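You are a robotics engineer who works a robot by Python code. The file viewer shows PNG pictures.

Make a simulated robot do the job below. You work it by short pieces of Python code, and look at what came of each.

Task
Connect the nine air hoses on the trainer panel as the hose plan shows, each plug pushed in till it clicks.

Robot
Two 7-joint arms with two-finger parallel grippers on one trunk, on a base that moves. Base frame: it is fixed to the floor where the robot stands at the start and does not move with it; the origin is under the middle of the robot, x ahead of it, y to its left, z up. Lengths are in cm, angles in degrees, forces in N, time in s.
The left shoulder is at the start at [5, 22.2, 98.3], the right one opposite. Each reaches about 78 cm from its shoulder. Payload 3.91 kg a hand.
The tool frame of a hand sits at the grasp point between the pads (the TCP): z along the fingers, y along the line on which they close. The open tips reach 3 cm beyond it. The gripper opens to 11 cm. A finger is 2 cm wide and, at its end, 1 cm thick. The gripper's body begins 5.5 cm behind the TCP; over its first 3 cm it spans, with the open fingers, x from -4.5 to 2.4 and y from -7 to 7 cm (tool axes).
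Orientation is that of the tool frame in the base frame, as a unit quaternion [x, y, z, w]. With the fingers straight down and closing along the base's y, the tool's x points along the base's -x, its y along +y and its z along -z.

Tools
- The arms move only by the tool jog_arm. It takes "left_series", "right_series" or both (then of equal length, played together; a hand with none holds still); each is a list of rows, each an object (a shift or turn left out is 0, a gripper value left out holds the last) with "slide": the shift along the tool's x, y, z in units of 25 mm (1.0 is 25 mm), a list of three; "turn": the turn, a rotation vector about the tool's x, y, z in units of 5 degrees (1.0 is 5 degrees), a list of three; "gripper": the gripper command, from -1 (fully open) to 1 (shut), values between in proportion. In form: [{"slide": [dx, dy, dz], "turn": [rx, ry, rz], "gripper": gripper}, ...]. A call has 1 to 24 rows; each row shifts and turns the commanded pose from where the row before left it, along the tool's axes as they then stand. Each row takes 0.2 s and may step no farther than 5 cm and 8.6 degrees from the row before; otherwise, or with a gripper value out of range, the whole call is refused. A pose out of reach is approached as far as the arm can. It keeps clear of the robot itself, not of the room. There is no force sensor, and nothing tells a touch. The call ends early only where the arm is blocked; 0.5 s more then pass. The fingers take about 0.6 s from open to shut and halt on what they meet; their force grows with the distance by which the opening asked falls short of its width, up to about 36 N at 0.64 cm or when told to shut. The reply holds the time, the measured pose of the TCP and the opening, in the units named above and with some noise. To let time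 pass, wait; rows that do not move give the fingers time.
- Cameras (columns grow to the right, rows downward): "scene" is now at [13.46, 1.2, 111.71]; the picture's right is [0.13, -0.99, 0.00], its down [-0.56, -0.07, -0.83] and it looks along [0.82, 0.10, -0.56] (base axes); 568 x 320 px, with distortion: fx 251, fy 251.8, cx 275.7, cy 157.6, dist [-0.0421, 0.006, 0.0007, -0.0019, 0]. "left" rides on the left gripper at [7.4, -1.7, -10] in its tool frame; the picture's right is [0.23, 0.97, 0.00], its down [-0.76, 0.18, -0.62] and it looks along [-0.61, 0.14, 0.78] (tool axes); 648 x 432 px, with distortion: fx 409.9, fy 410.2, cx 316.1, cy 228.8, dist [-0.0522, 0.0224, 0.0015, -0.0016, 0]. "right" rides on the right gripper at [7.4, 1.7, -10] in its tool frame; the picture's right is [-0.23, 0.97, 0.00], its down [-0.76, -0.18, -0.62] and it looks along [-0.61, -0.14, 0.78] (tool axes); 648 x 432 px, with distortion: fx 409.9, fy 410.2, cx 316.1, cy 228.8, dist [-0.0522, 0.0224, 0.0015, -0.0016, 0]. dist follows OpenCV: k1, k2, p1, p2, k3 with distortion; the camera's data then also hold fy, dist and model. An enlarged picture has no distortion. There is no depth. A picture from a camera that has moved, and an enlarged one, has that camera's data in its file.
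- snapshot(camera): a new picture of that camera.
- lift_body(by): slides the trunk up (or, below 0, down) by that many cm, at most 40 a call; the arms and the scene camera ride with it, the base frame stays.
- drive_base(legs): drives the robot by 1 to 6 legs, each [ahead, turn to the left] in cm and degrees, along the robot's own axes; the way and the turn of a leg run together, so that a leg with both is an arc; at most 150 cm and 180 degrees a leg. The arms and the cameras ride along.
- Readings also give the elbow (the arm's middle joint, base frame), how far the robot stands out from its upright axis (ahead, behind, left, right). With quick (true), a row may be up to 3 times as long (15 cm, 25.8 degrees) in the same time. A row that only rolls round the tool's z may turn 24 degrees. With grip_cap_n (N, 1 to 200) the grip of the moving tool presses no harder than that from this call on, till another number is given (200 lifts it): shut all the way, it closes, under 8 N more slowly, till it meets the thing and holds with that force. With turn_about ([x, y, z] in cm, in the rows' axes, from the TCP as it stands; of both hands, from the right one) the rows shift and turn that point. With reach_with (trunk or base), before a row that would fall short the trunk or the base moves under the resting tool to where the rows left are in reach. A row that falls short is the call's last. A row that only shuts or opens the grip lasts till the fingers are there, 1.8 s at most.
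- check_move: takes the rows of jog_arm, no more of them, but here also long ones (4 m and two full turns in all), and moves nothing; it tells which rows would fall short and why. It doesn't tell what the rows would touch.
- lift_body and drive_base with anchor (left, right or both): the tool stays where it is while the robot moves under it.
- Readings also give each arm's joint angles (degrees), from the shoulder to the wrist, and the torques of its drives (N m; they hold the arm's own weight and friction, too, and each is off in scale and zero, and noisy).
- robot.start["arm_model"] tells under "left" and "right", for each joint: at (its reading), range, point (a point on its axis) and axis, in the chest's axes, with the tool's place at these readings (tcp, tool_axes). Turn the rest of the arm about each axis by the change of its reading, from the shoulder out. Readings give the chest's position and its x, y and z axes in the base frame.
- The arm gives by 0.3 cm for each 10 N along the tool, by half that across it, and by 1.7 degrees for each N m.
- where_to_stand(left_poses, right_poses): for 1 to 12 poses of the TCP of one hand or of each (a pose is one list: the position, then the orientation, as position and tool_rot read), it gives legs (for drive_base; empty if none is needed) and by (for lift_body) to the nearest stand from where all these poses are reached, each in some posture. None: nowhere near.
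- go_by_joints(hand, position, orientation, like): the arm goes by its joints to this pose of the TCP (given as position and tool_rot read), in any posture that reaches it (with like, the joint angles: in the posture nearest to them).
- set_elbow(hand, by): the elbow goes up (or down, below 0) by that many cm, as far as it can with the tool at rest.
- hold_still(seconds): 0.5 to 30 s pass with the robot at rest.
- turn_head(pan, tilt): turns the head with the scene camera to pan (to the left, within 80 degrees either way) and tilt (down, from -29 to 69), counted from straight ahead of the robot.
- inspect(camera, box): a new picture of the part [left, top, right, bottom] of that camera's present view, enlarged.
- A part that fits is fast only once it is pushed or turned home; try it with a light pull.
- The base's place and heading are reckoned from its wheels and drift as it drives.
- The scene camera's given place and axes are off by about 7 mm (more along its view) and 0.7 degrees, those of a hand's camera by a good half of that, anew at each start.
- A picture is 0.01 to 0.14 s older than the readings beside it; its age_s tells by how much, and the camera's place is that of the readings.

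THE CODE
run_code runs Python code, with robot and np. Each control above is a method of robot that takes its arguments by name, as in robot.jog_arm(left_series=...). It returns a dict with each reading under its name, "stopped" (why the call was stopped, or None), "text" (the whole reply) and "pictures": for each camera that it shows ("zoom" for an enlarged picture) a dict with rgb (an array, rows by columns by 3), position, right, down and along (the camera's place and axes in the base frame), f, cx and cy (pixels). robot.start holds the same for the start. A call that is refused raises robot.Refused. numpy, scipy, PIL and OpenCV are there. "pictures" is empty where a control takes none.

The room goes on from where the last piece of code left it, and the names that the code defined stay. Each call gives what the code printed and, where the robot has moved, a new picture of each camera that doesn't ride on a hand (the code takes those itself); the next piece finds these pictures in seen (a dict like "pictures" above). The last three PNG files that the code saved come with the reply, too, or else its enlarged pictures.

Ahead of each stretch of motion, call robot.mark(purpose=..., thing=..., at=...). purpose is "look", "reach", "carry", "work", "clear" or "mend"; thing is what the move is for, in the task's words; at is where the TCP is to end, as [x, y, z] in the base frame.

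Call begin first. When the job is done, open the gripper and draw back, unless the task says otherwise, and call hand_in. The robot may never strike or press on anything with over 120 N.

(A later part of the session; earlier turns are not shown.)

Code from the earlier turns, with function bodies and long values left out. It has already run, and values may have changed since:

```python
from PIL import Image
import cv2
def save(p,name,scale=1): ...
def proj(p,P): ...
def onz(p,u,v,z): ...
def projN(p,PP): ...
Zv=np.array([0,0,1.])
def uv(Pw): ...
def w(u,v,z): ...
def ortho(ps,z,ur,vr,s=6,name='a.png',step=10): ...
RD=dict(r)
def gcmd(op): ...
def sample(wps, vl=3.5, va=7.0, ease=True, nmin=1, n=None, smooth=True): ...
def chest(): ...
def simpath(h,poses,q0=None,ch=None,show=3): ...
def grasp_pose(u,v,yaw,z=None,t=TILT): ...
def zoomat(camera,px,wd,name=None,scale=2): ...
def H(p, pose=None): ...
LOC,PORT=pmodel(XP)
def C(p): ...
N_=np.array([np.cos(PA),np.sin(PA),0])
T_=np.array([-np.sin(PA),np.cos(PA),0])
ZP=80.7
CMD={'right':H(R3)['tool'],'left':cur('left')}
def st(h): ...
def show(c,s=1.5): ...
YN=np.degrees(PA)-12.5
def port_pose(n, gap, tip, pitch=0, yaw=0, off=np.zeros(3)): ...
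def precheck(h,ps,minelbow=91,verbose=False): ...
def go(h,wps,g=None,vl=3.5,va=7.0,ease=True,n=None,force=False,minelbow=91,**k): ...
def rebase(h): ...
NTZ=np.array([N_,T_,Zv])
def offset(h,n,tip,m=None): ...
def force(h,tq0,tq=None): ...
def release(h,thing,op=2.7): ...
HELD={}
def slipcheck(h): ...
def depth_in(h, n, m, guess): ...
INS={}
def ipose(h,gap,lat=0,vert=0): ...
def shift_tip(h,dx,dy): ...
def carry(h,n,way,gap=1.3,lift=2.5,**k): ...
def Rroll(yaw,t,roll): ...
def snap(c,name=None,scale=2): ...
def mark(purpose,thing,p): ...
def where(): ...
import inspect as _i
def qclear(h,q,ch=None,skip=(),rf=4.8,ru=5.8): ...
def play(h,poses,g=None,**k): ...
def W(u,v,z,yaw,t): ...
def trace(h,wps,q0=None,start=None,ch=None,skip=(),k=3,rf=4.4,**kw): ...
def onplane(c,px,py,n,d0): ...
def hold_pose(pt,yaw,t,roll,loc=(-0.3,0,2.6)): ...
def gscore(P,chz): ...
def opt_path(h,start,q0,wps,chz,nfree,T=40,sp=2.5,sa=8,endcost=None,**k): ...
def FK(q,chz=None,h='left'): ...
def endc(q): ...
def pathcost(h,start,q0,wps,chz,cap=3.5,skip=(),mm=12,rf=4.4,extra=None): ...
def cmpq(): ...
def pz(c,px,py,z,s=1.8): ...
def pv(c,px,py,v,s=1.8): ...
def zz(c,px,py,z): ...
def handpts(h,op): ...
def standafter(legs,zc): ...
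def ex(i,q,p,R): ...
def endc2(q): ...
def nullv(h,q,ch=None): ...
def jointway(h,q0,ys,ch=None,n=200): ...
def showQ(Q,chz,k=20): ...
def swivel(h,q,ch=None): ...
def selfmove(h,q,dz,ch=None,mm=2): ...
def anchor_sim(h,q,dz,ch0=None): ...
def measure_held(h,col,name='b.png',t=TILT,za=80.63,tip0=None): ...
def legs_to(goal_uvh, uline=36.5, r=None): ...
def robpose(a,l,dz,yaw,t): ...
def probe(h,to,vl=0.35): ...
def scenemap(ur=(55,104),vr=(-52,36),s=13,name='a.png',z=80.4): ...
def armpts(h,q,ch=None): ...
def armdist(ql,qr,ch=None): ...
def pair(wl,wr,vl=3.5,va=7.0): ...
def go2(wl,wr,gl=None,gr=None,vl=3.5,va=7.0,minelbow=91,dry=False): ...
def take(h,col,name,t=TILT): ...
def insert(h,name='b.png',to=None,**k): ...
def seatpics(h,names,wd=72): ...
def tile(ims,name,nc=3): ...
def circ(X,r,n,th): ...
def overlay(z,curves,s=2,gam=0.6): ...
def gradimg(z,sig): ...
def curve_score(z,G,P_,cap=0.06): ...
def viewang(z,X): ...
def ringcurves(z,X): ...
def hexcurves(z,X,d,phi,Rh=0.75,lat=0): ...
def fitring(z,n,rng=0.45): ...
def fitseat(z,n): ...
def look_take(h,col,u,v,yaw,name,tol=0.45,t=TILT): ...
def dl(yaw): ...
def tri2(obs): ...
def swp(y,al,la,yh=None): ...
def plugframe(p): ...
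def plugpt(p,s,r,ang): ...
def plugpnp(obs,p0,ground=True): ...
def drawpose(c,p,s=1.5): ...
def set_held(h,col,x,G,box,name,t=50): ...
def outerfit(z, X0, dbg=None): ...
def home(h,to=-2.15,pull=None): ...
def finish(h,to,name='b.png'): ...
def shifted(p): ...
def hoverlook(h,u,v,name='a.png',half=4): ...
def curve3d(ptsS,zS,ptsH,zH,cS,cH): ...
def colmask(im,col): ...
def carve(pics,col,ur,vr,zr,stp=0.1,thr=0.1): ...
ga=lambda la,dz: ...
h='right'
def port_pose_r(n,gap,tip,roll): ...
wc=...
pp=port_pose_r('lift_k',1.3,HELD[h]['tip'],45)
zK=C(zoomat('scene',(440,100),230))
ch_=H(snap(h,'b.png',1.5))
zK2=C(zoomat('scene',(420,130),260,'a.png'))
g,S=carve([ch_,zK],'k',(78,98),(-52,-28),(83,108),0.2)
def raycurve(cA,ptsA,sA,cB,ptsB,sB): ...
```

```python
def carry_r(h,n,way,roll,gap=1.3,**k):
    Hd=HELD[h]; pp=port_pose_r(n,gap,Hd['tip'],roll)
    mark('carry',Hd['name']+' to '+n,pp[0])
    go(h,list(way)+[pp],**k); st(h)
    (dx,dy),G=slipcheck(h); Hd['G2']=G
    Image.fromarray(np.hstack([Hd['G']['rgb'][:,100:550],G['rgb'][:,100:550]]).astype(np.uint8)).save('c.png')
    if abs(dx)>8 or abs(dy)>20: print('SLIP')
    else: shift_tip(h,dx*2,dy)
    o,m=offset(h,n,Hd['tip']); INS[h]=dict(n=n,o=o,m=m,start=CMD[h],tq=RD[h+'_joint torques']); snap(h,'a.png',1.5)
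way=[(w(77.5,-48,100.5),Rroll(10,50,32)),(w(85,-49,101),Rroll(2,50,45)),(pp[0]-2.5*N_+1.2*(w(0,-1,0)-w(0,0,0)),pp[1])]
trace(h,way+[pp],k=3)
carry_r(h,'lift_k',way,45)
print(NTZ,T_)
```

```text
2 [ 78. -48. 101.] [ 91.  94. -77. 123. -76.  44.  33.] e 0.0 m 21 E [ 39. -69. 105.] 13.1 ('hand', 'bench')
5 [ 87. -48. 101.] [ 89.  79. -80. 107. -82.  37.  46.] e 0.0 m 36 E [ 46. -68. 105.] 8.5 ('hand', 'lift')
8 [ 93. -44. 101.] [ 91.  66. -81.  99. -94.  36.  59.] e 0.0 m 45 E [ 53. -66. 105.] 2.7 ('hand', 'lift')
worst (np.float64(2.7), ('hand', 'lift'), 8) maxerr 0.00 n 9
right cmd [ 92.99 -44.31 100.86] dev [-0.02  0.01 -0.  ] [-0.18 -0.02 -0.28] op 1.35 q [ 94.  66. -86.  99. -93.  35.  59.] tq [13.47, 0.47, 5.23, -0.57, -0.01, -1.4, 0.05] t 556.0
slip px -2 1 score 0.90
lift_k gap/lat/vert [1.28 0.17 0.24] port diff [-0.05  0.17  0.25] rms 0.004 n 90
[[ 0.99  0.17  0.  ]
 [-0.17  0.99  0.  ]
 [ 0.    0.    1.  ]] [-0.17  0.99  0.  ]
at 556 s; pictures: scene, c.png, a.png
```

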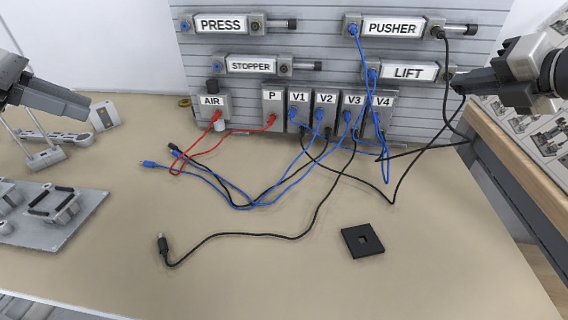

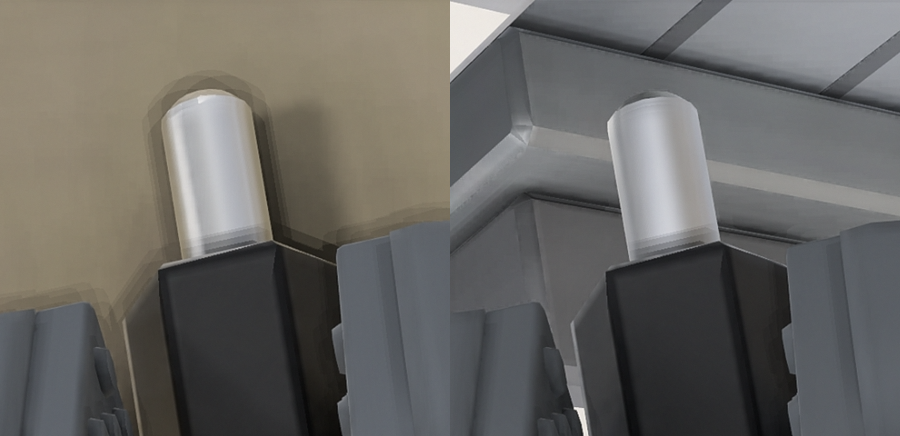

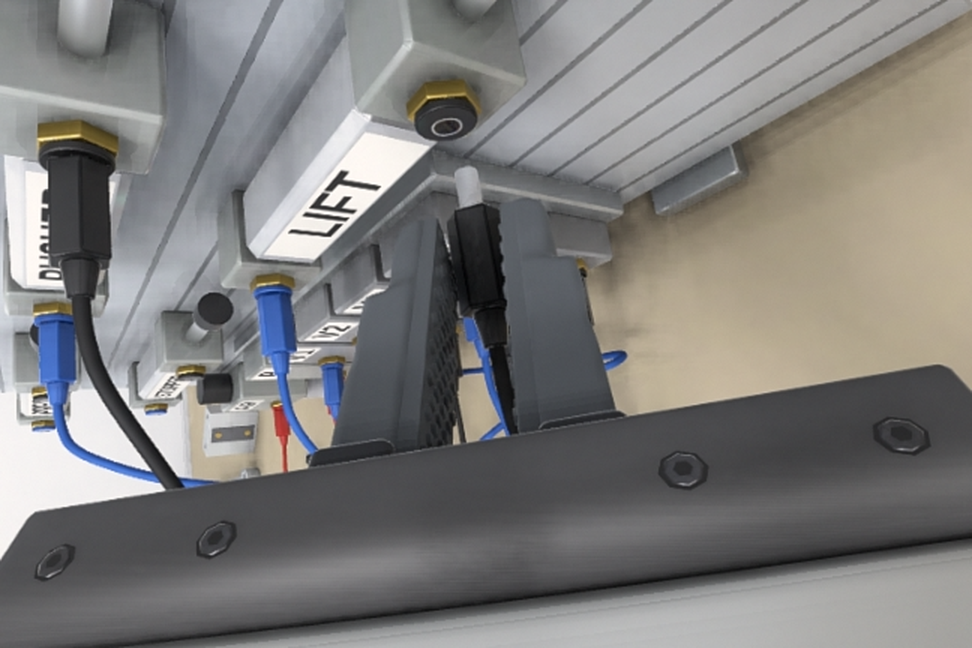

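```python
ROLL=[0.0]
def rollax(): a=np.radians(ROLL[0]); return np.cos(a)*T_+np.sin(a)*Zv, -np.sin(a)*T_+np.cos(a)*Zv
def nutpatch(c,X,half=(1.3,0.75),stp=0.0125):
    Tt,Up=rollax()
    a=np.arange(half[1],-half[1]-1e-6,-stp); b=np.arange(half[0],-half[0]-1e-6,-stp); A,B=np.meshgrid(a,b,indexing='ij')
    u,v=projN(c,X+(0.7+A)[...,None]*N_+B[...,None]*Tt+0.91*Up); f=c['rgb'].astype(np.float32)
    im=cv2.remap(f,u.astype(np.float32),v.astype(np.float32),cv2.INTER_LINEAR); return np.clip((im[...,0]-im[...,2])/(im[...,0]+15)/0.5,0,1)
def enter(h,hi=0.12,lat=0,vert=0):
    I=INS[h]; mark('work',HELD[h].get('name','plug')+' into '+I['n'],ipose(h,-1.27)[0]); a_=np.radians(ROLL[0])
    ip=lambda g,f: ipose(h,g,lat-f*hi*np.sin(a_),vert+f*hi*np.cos(a_))
    g0=I['o'][0]; n0=max(1,int(np.ceil((g0-0.2)/0.55)))
    a=ip(0.2,1); ps=[(CMD[h][0]+(a[0]-CMD[h][0])*f,a[1]) for f in (1-(1-np.arange(1,n0+1)/n0)**1.5)]
    ps+=[ip(0.08,1),ip(-0.05,0.6),ip(-0.18,0.2),ip(-0.35,0),ip(-0.6,0)]
    r=play(h,ps); F=force(h,I['tq']); g,dt,sc,z=depth_in(h,I['n'],I['m'],-0.3); I['lat'],I['vert']=lat,vert
    print('enter: gap %.2f lat %.2f match %.2f F'%(g,dt,sc),F); return g,F,z
ROLL[0]=45; print(NTZ@(CMD[h][1]@np.array([0.766,0,-0.643])),NTZ@rollax()[1])
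c=C(snap('scene')); z=C(zoomat('scene',proj(c,PORT['lift_k']-1*N_),70))
cH=H(snap(h)); T,R=cH['tool']; tipw=T+R@HELD[h]['tip']
im=show(z,2)
for X,col in ((tipw,(0,255,0)),(INS[h]['m']['X'],(255,0,0))):
    q=(proj(z,X)+.5)*2-.5; cv2.drawMarker(im,(int(q[0]),int(q[1])),col,cv2.MARKER_CROSS,14)
Image.fromarray(im).save('a.png')
```

```text
[-0.   -0.71  0.71] [ 0.   -0.71  0.71]
at 556 s; pictures: a.png
```

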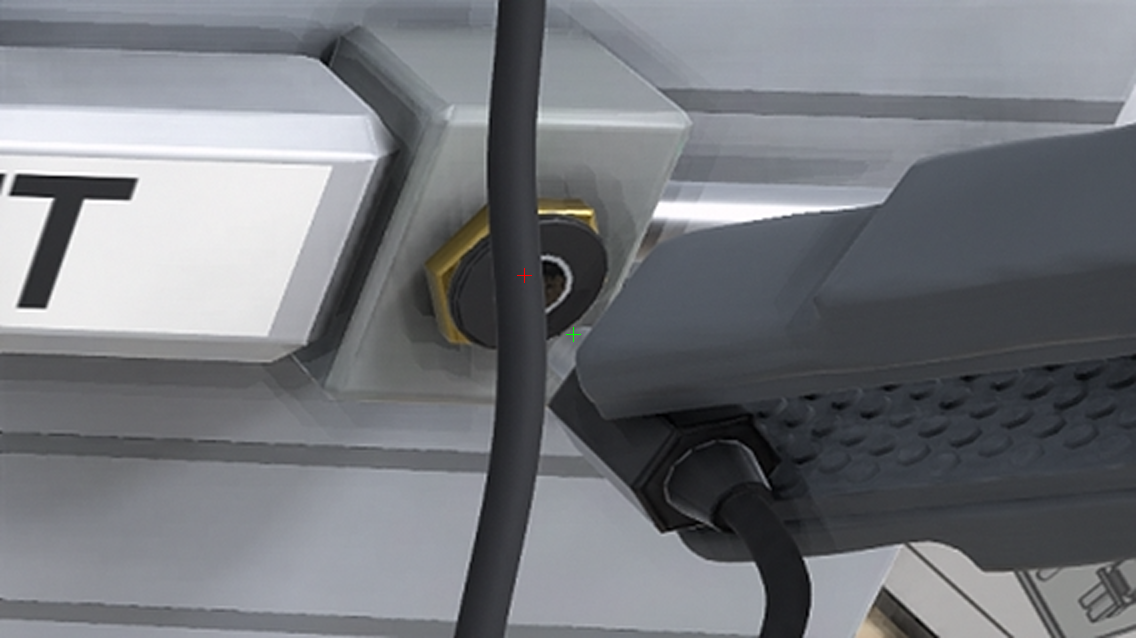

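```python
print(insert(h,to=-2.05))
```

```text
enter: gap -0.55 lat 0.00 match 0.98 F [6.08 0.45 2.28]
home: gap -1.312 match 0.97 F [24.89  1.92  2.7 ]
pull: gap -1.325 match 0.97 F [-6.01 -0.06  4.13]
SEATED
True
at 560 s; pictures: scene, b.png
```

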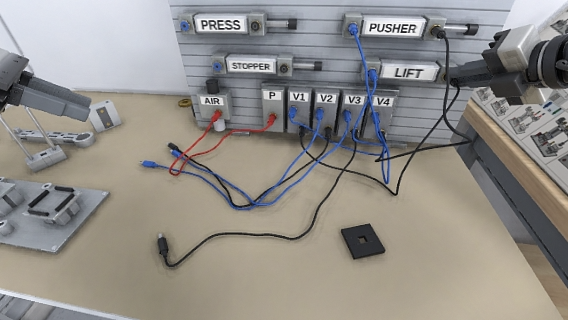

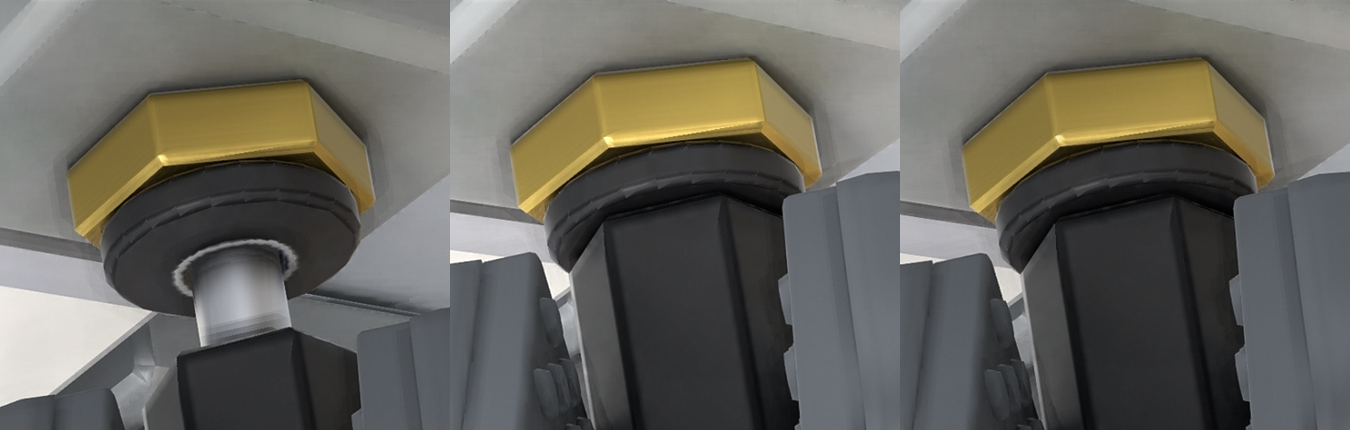

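```python
release(h,'black plug in LIFT'); ROLL[0]=0
ims=[]
for n,wd in (('lift_k',108),('pusher_k',125),('lift_b',72)):
    o=seatpics(h,[n],wd)
    if o: d,phi,sc,im=fitseat(o[0][1],n); print(n,'gap %.3f sc %.2f'%(d,sc)); ims.append(im[:436])
tile(ims,'b.png',2); rebase(h)
c=C(snap('scene')); zc=C(zoomat('scene',proj(c,w(70,6.4,80.6)),60)); save(zc,'a.png',1.5)
g3=grasp_pose(70.2,6.6,32,ZP)
wa=[(CMD[h][0]-4*CMD[h][1][:,2],CMD[h][1]),(w(84,-50,106),Rroll(0,50,35)),(w(76,-44,107),Rroll(15,50,15)),W(73,-28,104,35,50),W(70,-8,95,35,50),(g3[0]+2.5*Zv,g3[1])]
q1,_=trace(h,wa+[g3],k=3)
pp=port_pose('stop_k',1.3,np.array([1.1,0,4.9]))
trace(h,[(g3[0]+2.5*Zv,g3[1]),W(74,-1,93,22,50),W(84,-9.5,101,5,50),(pp[0]-3*N_,pp[1]),pp],q0=q1,start=g3);
```

```text
lift_k gap 0.092 sc 0.94
pusher_k gap 0.086 sc 0.90
lift_b gap 0.098 sc 0.90
2 [ 88. -49. 105.] [ 99.  76. -82. 104. -85.  45.  49.] e 0.0 m 40 E [ 48. -67. 106.] 7.5 ('hand', 'pusher')
5 [ 80. -48. 107.] [104.  85. -78. 117. -83.  57.  41.] e 0.0 m 26 E [ 43. -68. 106.] 15.4 ('hand', 'pusher')
8 [ 75. -42. 107.] [108.  83. -75. 130. -85.  65.  39.] e 0.0 m 14 E [ 44. -68. 107.] 17.3 ('upper', 'bench')
11 [ 73. -31. 105.] [108.  66. -77. 137. -96.  65.  48.] e 0.0 m 6 E [ 52. -66. 109.] 17.1 ('upper', 'bench')
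14 [ 72. -22. 102.] [ 107.   44.  -82.  139. -112.   70.   67.] e 0.0 m 5 E [ 61. -59. 111.] 18.7 ('upper', 'bench')
17 [ 71. -12.  97.] [ 104.   21.  -89.  133. -126.   76.   84.] e 0.0 m 10 E [ 67. -48. 111.] 14.7 ('hand', 'table')
20 [69. -3. 92.] [  99.   -1.  -95.  119. -136.   80.   93.] e 0.0 m 21 E [ 69. -37. 109.] 9.8 ('hand', 'table')
23 [69.  5. 86.] [  92.  -18. -102.  100. -142.   78.   97.] e 0.0 m 4 E [ 67. -28. 105.] 3.6 ('hand', 'table')
25 [69.  6. 83.] [  88.  -20. -107.   98. -146.   76.   99.] e 0.0 m 3 E [ 67. -28. 103.] 0.1 ('hand', 'table')
worst (np.float64(0.1), ('hand', 'table'), 25) maxerr 0.00 n 26
2 [71.  3. 90.] [  95.  -14.  -97.  103. -138.   83.   96.] e 0.0 m 9 E [ 68. -30. 107.] 7.2 ('hand', 'table')
5 [77. -4. 96.] [ 101.   -2.  -91.  105. -130.   87.   92.] e 0.0 m 21 E [ 69. -37. 110.] 13.6 ('hand', 'table')
8 [ 84. -10. 101.] [ 105.    4.  -88.   96. -125.   88.   87.] e 0.0 m 26 E [ 68. -40. 112.] 12.9 ('hand', 'stopper')
11 [ 93. -11. 102.] [ 103.   -2.  -90.   71. -126.   81.   77.] e 0.0 m 21 E [ 68. -37. 111.] 3.6 ('hand', 'stopper')
12 [ 95. -11. 102.] [ 103.   -3.  -90.   68. -126.   80.   75.] e 0.0 m 20 E [ 68. -36. 111.] 2.3 ('hand', 'stopper')
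worst (np.float64(2.1), ('hand', 'table'), 0) maxerr 0.00 n 13
at 560 s; pictures: scene, b.png, a.png
```

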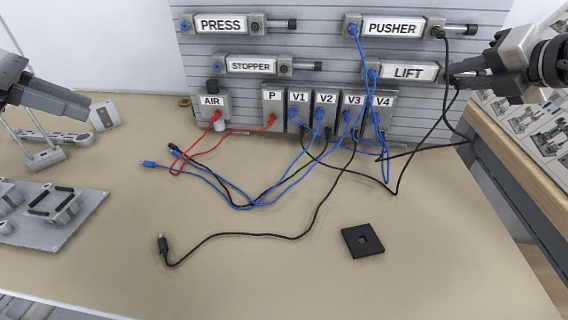

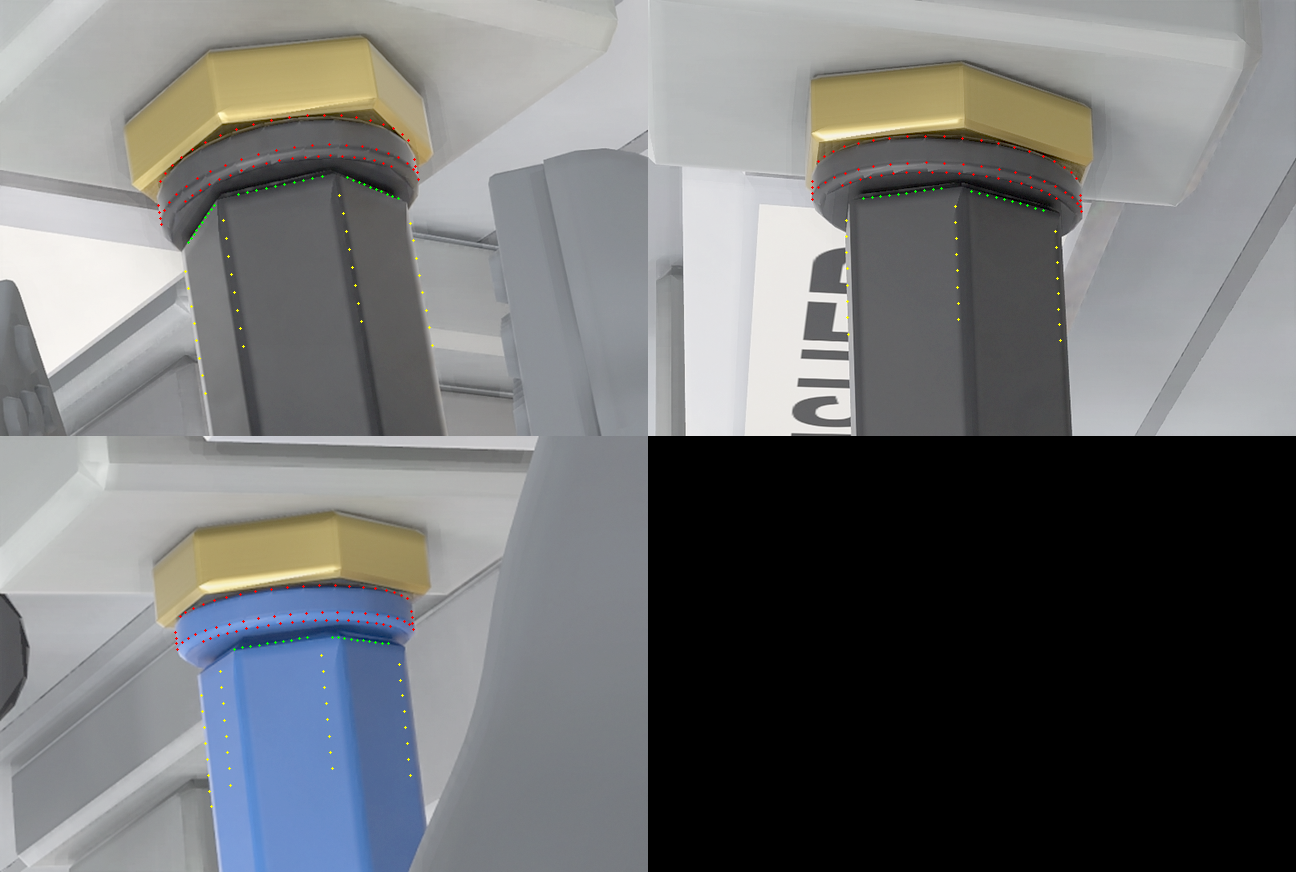

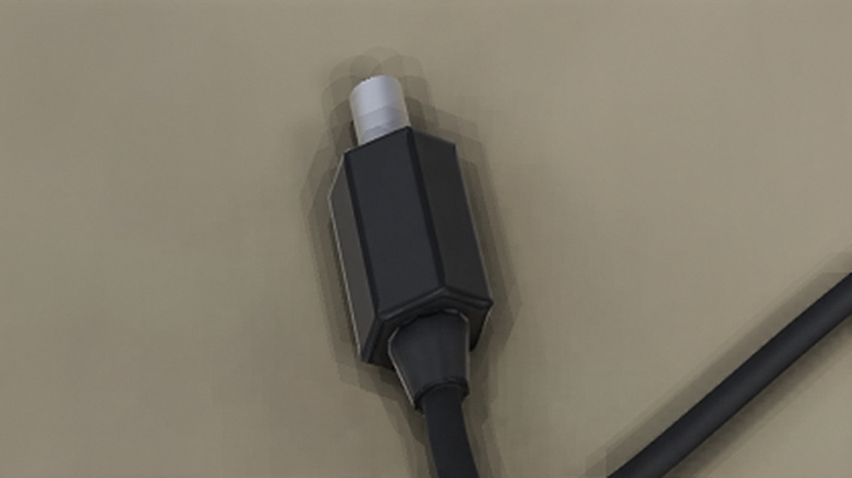

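```python
o=simpath(h,sample([CMD[h]]+wa),show=0); print(min(armdist(np.array(RD['left_joint angles']),a[0]) for a in o))
mark('reach','black plug from V3',g3[0])
go(h,wa,g=lambda n:[gcmd(2.7)]*4+[gcmd(2.9)]*(n-4)); st(h)
zh=hoverlook(h,70.2,6.6,'a.png')
```

```text
13.992586527781135
right cmd [68.56  5.57 85.24] dev [ 0.01 -0.04  0.21] [0.06 0.13 0.24] op 2.95 q [  90.  -19. -103.   99. -143.   78.   97.] tq [11.8, 0.57, 4.6, -0.6, -0.86, 0.03, 0.02] t 566.1
at 566 s; pictures: scene, a.png
```

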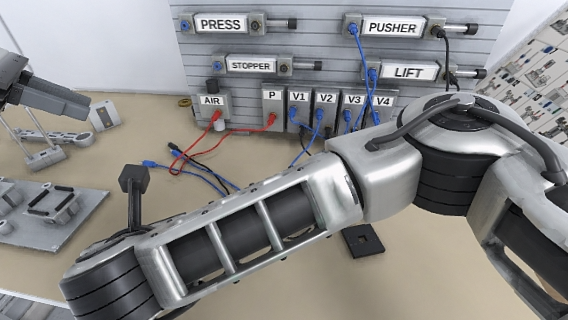

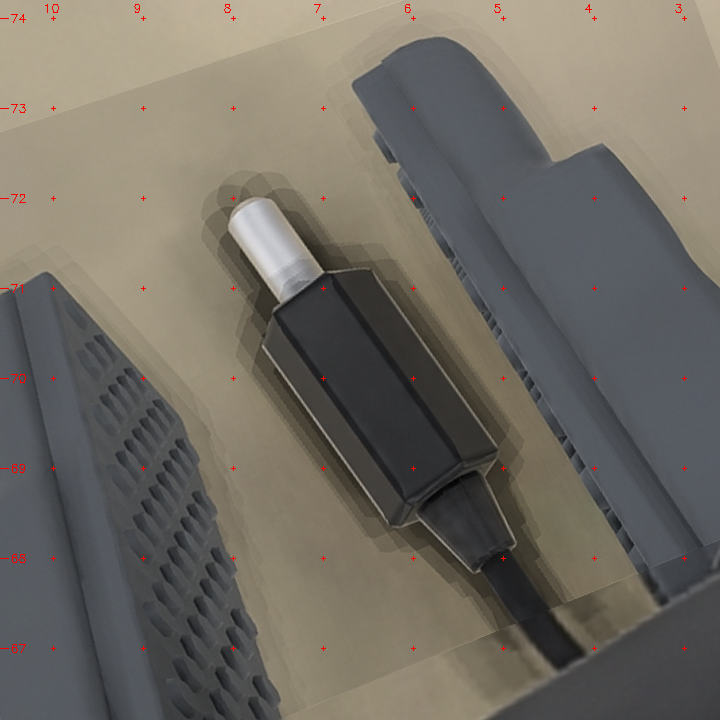

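```python
g3=grasp_pose(69.74,6.32,35.5,ZP-0.03); go(h,[g3],vl=1.5); st(h)
print(take(h,'k','black plug from V3')); print(HELD[h]['tip'],HELD[h]['shift'])
```

```text
right cmd [68.16  5.19 82.71] dev [0.08 0.08 0.25] [0.05 0.16 0.28] op 2.95 q [  88.  -18. -106.  100. -147.   74.   97.] tq [11.84, 0.26, 4.49, -0.68, -0.77, 0.08, 0.01] t 566.9
opening 1.34
plug tip [1.12 0.   4.81] pitch -0.0 yaw -0.2 depth shift 0.05 med res 0.06 outl 0 / 27
prior [1.08 0.02 4.74] z 82.9 82.71
True
[ 1.08 -0.01  4.9 ] 0.05140330777810776
at 568 s; pictures: scene, b.png
```

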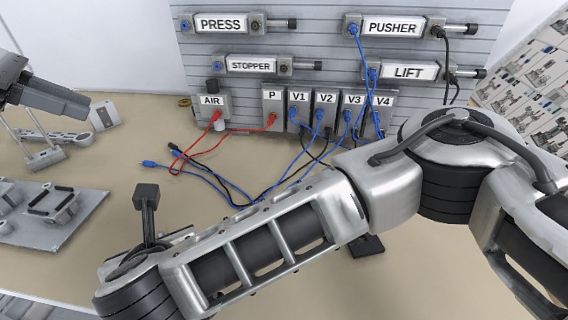

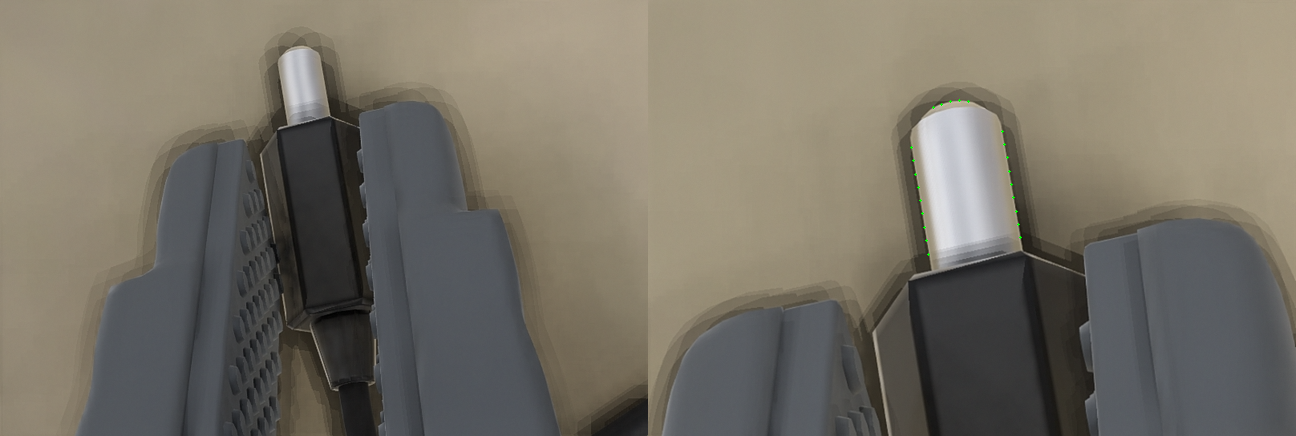

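```python
pp=port_pose('stop_k',1.3,HELD[h]['tip'])
print(carry(h,'stop_k',[W(74,-1,93,24,50),W(84,-9.5,101,5,50),(pp[0]-3*N_,pp[1])]))
```

```text
right cmd [ 94.68 -10.58 101.52] dev [-0.11 -0.02  0.36] [0.06 0.39 0.57] op 1.34 q [ 103.   -3.  -90.   68. -126.   80.   76.] tq [17.69, 1.2, 3.71, -2.31, -0.96, -0.39, 0.06] t 570.5
slip px -1 0 score 0.88
stop_k gap/lat/vert [ 1.29 -0.12 -0.12] port diff [-0.09 -0.01  0.18] rms 0.004 n 90
True
at 571 s; pictures: scene, c.png, a.png
```

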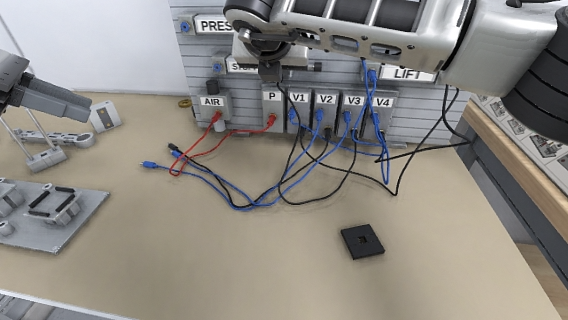

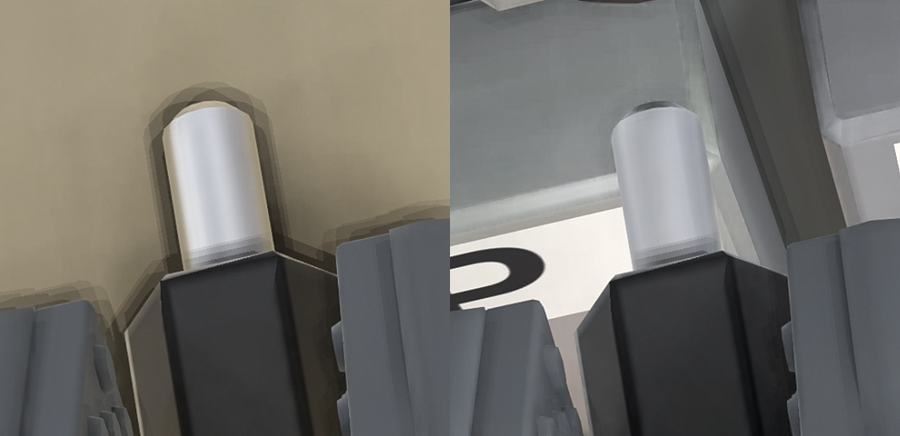

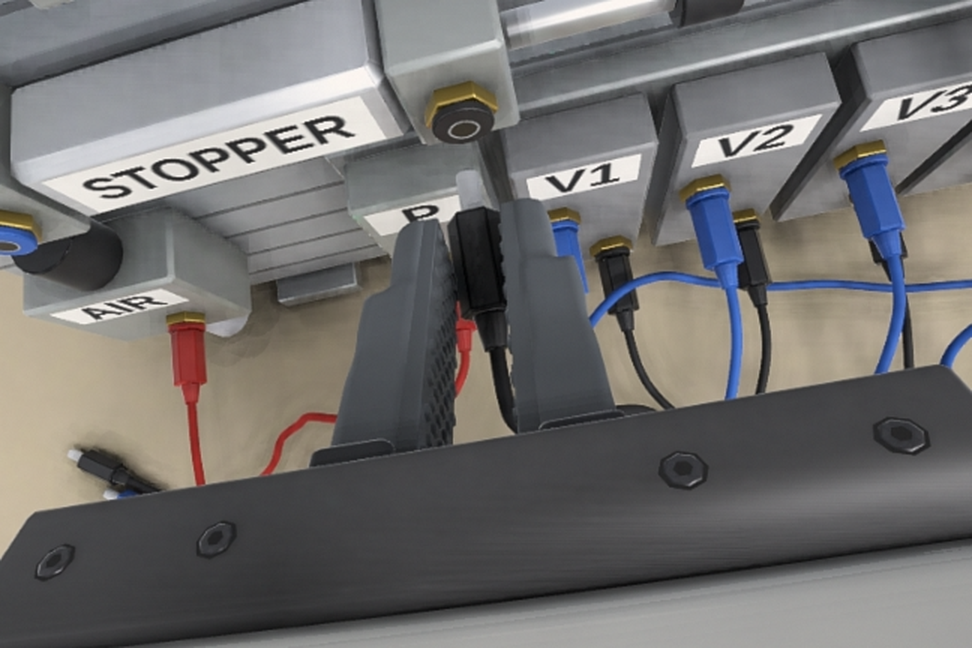

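```python
import time
snap('right','a.png',1.5); snap('scene','b.png',2)
print(INS['right']['n'],INS['right']['o'],ROLL)
```

```text
stop_k [ 1.29 -0.12 -0.12] [0]
at 571 s; pictures: a.png, b.png
```

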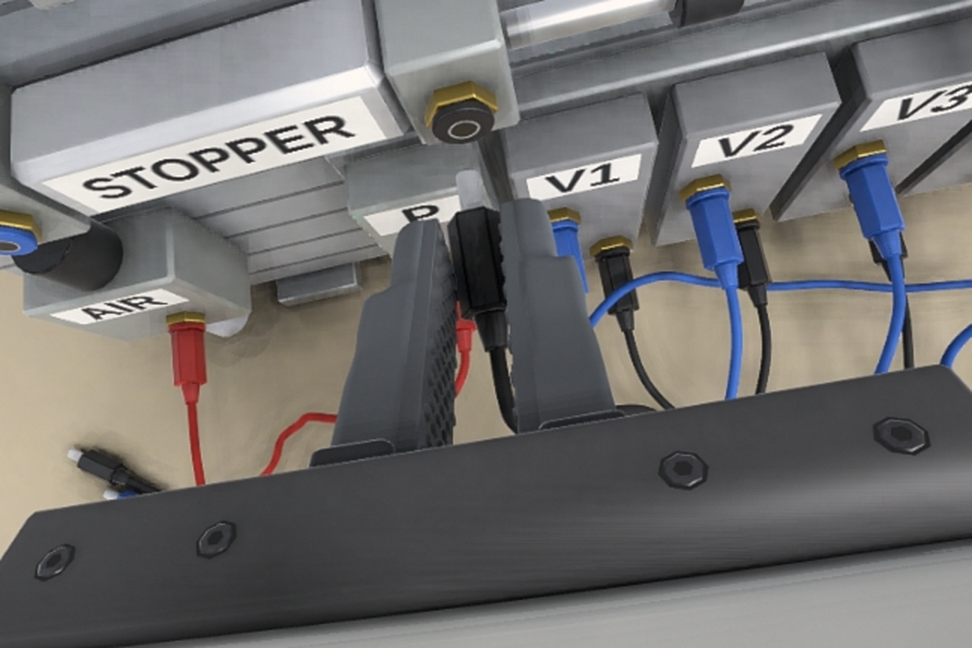

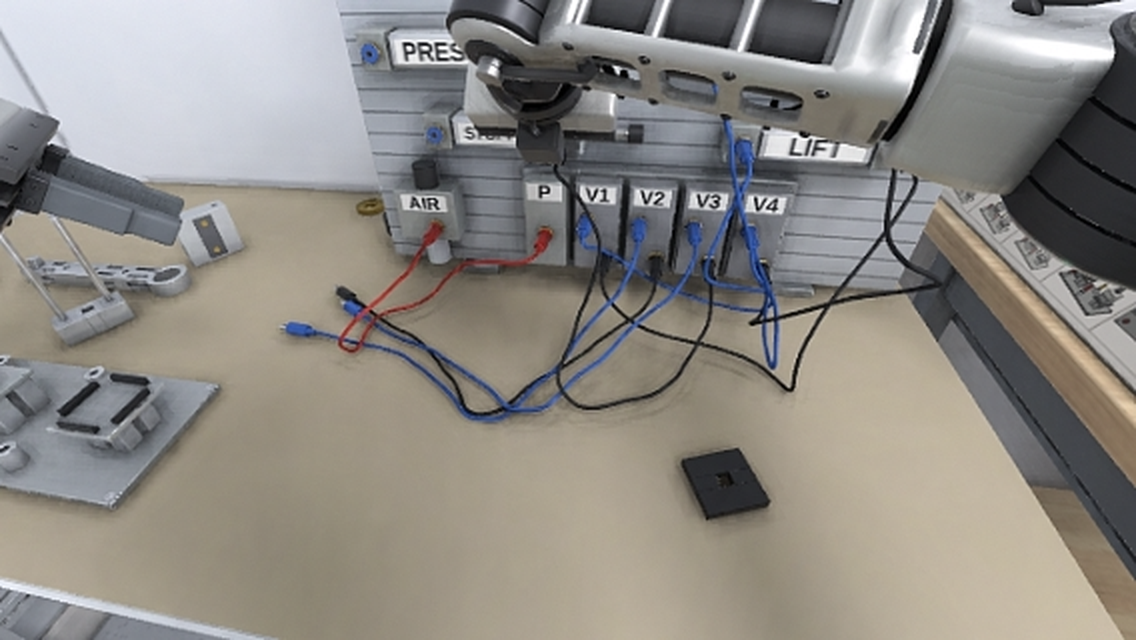

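```python
ok=insert('right',to=-2.05); st('right')
```

```text
enter: gap -0.51 lat -0.01 match 0.98 F [ 2.12 -0.34 -3.2 ]
home: gap -1.312 match 0.96 F [22.24  6.12 -1.25]
pull: gap -1.312 match 0.97 F [-2.13 -0.43 -3.36]
SEATED
right cmd [ 97.06 -10.82 101.4 ] dev [0.04 0.08 0.27] [0.2  0.5  0.51] op 1.34 q [ 102.   -5.  -90.   60. -126.   76.   71.] tq [15.69, 1.67, 2.8, -1.06, -0.14, -0.07, 0.09] t 574.4
at 574 s; pictures: scene, b.png
```

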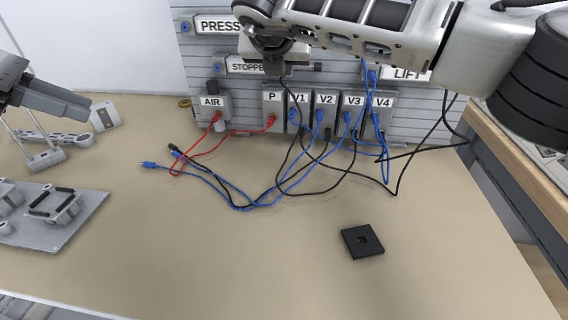

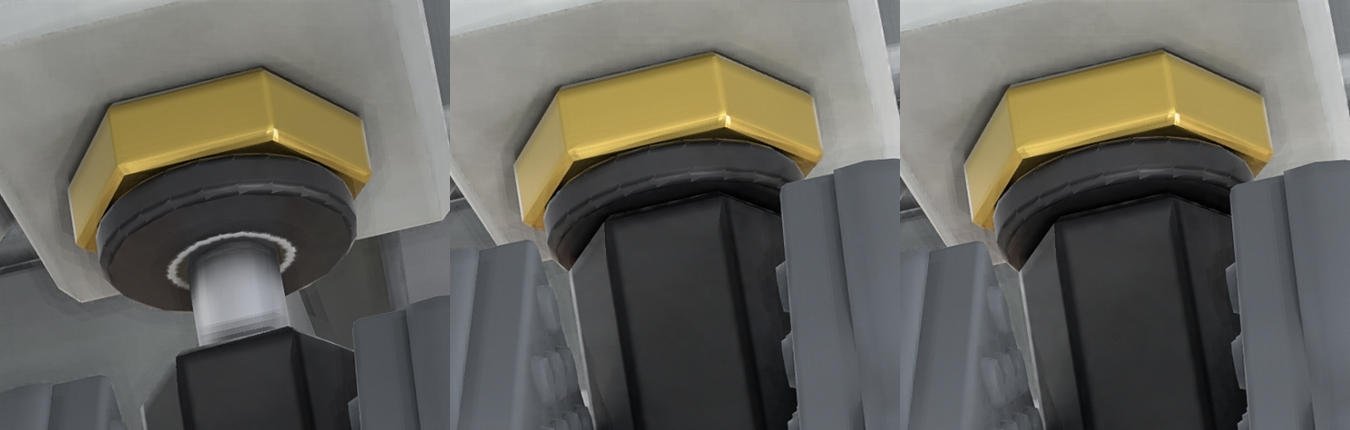

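```python
release('right','V3 black hose')
o=seatpics('right',['stop_k']); d,phi,sc,im=fitseat(o[0][1],'stop_k'); print(d,phi,sc); Image.fromarray(im).save('b.png')
scenemap((74,106),(-22,30),22,'a.png')
c=C(snap('scene')); z=C(zoomat('scene',proj(c,w(92,13,80.6)),130,'c.png',2))
```

```text
0.08600000000000002 29.999999999999996 0.9596319925996057
at 575 s; pictures: scene, b.png, a.png, c.png
```

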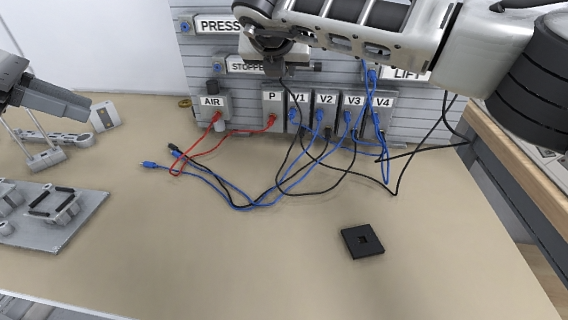

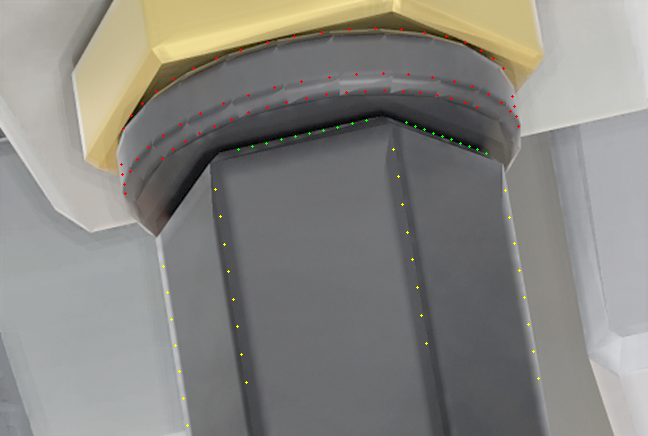

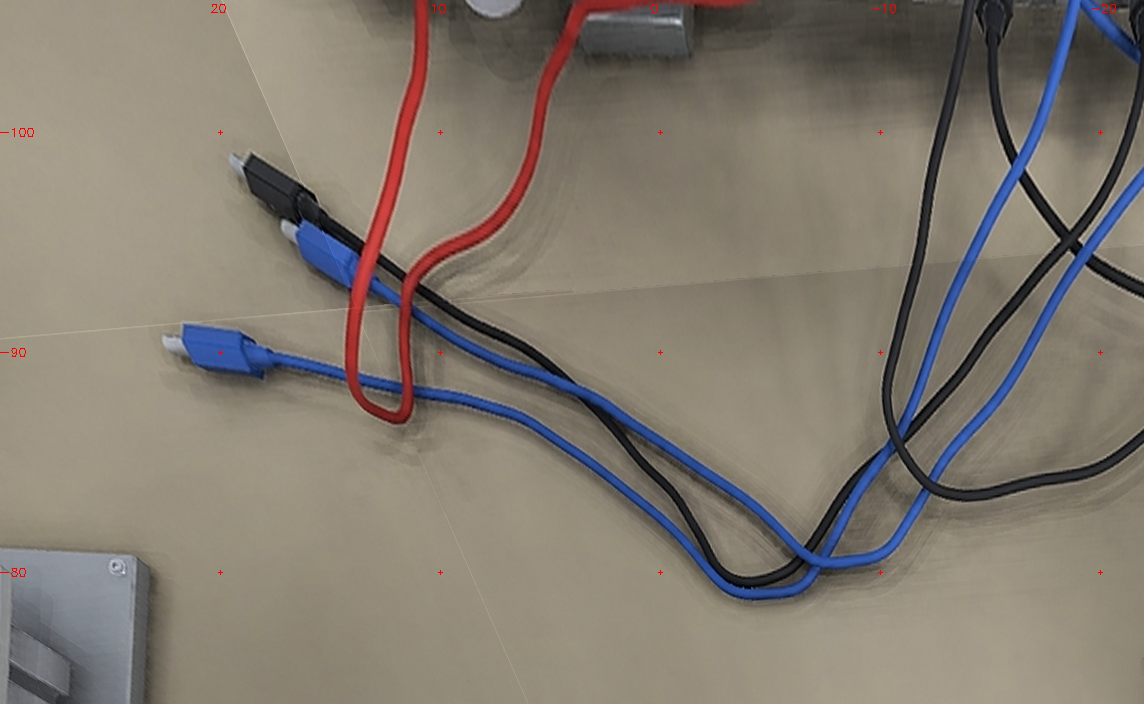

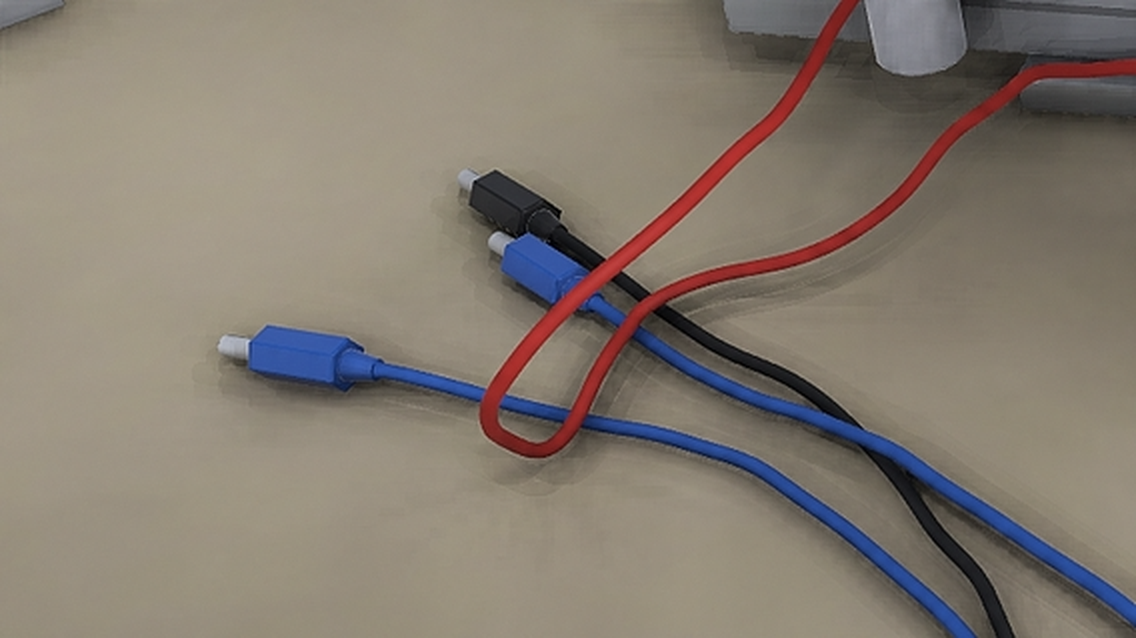

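```python
import types
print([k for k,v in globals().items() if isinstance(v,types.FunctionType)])
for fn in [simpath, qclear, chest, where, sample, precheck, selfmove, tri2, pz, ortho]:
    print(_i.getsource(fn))
where()
```

```text
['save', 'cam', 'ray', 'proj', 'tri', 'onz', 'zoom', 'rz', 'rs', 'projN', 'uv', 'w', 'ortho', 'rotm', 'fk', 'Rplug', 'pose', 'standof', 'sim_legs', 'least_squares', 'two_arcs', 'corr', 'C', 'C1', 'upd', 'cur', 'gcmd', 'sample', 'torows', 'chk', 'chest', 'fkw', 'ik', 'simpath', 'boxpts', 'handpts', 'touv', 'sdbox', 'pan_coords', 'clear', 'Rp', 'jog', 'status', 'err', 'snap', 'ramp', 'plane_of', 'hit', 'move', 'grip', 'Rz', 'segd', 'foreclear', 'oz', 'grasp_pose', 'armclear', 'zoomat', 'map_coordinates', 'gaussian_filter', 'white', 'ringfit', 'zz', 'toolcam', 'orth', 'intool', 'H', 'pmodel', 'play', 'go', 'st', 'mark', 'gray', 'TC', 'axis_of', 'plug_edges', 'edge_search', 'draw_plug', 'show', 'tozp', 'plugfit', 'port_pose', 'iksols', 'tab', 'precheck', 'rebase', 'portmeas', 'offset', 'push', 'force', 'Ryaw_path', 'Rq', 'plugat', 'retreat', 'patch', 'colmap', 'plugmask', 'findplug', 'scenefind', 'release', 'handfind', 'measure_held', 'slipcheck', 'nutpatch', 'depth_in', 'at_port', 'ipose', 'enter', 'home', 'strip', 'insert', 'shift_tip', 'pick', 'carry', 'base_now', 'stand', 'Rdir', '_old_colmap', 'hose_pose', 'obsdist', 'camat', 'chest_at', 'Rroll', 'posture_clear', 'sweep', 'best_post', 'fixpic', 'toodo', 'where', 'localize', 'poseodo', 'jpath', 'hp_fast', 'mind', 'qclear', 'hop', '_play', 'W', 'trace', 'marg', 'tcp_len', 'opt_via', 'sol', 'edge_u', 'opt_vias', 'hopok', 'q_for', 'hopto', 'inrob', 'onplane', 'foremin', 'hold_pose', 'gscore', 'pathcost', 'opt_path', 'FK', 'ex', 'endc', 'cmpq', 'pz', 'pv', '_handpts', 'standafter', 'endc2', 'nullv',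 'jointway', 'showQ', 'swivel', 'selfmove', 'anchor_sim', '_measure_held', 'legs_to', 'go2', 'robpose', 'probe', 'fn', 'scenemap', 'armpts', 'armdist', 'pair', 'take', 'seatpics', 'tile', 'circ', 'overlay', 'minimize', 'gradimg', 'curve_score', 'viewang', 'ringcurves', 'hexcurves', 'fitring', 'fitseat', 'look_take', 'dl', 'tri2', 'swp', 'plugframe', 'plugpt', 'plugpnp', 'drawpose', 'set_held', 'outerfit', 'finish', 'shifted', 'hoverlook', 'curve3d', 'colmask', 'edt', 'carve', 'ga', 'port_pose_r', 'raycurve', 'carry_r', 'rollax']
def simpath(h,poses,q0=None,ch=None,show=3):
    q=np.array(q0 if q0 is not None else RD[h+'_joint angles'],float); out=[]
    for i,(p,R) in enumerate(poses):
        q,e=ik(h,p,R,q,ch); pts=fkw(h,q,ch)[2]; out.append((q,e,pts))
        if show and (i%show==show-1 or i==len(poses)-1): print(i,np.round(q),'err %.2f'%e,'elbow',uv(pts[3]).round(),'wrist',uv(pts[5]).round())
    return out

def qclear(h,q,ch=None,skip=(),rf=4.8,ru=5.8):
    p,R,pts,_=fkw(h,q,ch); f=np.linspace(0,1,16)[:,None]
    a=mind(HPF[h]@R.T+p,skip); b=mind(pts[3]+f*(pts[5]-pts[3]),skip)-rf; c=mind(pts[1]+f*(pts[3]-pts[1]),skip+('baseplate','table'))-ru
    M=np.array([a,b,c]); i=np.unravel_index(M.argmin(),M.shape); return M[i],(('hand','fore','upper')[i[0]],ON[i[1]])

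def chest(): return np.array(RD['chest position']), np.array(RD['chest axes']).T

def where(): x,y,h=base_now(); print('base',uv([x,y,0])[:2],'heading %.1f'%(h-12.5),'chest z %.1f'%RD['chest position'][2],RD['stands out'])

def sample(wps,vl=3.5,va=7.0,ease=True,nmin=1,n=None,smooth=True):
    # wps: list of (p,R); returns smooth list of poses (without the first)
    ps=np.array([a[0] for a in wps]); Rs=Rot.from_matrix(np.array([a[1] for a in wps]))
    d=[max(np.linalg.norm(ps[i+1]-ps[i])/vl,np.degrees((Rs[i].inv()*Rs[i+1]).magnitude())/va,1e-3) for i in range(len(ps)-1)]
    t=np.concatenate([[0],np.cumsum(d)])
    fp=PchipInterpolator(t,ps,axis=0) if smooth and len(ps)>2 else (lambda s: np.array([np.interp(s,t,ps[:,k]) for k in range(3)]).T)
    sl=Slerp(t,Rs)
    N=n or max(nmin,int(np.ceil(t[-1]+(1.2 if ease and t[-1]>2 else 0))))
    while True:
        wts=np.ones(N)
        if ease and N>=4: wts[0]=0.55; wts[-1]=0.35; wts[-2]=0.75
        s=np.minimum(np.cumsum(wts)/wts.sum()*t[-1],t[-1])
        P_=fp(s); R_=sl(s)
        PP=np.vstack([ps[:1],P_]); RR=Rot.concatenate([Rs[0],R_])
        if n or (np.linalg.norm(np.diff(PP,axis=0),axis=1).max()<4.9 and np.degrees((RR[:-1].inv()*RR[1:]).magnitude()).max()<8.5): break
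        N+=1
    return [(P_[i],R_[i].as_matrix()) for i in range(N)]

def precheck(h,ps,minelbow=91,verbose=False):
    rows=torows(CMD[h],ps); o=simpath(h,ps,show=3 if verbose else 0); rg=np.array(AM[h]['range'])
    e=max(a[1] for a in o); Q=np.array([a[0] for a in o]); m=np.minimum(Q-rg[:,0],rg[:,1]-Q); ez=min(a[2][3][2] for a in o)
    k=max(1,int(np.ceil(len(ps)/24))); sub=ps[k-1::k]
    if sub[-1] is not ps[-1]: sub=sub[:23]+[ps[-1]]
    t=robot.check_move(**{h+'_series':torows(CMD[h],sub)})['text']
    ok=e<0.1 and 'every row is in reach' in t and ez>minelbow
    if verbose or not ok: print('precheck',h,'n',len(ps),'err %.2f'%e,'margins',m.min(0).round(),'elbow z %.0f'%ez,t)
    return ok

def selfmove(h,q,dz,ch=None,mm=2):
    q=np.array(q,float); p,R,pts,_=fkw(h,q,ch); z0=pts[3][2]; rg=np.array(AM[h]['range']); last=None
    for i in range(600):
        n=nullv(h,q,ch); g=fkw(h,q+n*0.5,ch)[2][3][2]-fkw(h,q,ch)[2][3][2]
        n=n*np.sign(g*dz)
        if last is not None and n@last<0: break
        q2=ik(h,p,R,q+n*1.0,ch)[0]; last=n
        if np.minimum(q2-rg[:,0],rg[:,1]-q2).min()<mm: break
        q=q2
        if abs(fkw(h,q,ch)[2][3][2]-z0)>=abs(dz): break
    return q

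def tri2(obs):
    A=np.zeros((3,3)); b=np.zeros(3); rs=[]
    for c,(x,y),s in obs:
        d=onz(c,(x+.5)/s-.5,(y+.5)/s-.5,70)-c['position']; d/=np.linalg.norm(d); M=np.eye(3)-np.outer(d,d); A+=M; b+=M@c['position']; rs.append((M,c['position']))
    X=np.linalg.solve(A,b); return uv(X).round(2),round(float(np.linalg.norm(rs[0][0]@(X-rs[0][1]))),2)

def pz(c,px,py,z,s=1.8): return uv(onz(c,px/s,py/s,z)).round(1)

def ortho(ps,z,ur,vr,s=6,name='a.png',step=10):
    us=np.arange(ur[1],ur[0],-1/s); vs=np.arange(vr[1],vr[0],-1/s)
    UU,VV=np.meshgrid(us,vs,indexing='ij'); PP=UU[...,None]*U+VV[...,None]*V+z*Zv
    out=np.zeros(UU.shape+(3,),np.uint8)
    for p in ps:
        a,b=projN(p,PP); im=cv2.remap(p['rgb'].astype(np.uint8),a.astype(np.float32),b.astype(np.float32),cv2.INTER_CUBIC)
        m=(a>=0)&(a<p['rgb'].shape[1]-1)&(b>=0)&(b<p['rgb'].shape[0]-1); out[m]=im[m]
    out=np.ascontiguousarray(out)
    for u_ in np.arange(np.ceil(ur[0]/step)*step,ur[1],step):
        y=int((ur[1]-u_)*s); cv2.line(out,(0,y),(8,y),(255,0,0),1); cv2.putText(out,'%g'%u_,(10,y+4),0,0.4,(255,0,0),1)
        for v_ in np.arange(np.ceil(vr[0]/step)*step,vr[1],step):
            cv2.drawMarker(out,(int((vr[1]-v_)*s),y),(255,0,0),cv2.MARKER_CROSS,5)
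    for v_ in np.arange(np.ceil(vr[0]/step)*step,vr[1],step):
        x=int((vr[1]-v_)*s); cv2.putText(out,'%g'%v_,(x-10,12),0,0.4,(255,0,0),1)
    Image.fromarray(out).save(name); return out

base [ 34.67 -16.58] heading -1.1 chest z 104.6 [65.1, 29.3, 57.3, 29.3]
at 575 s; pictures: none, as the robot has not moved
```

```python
cl=H(snap('left','a.png',1.8)); cs=C(snap('scene')); zs=C(zoomat('scene',proj(cs,w(92,10,83)),150,'b.png',1.8))
```

```text
at 575 s; pictures: a.png, b.png
```

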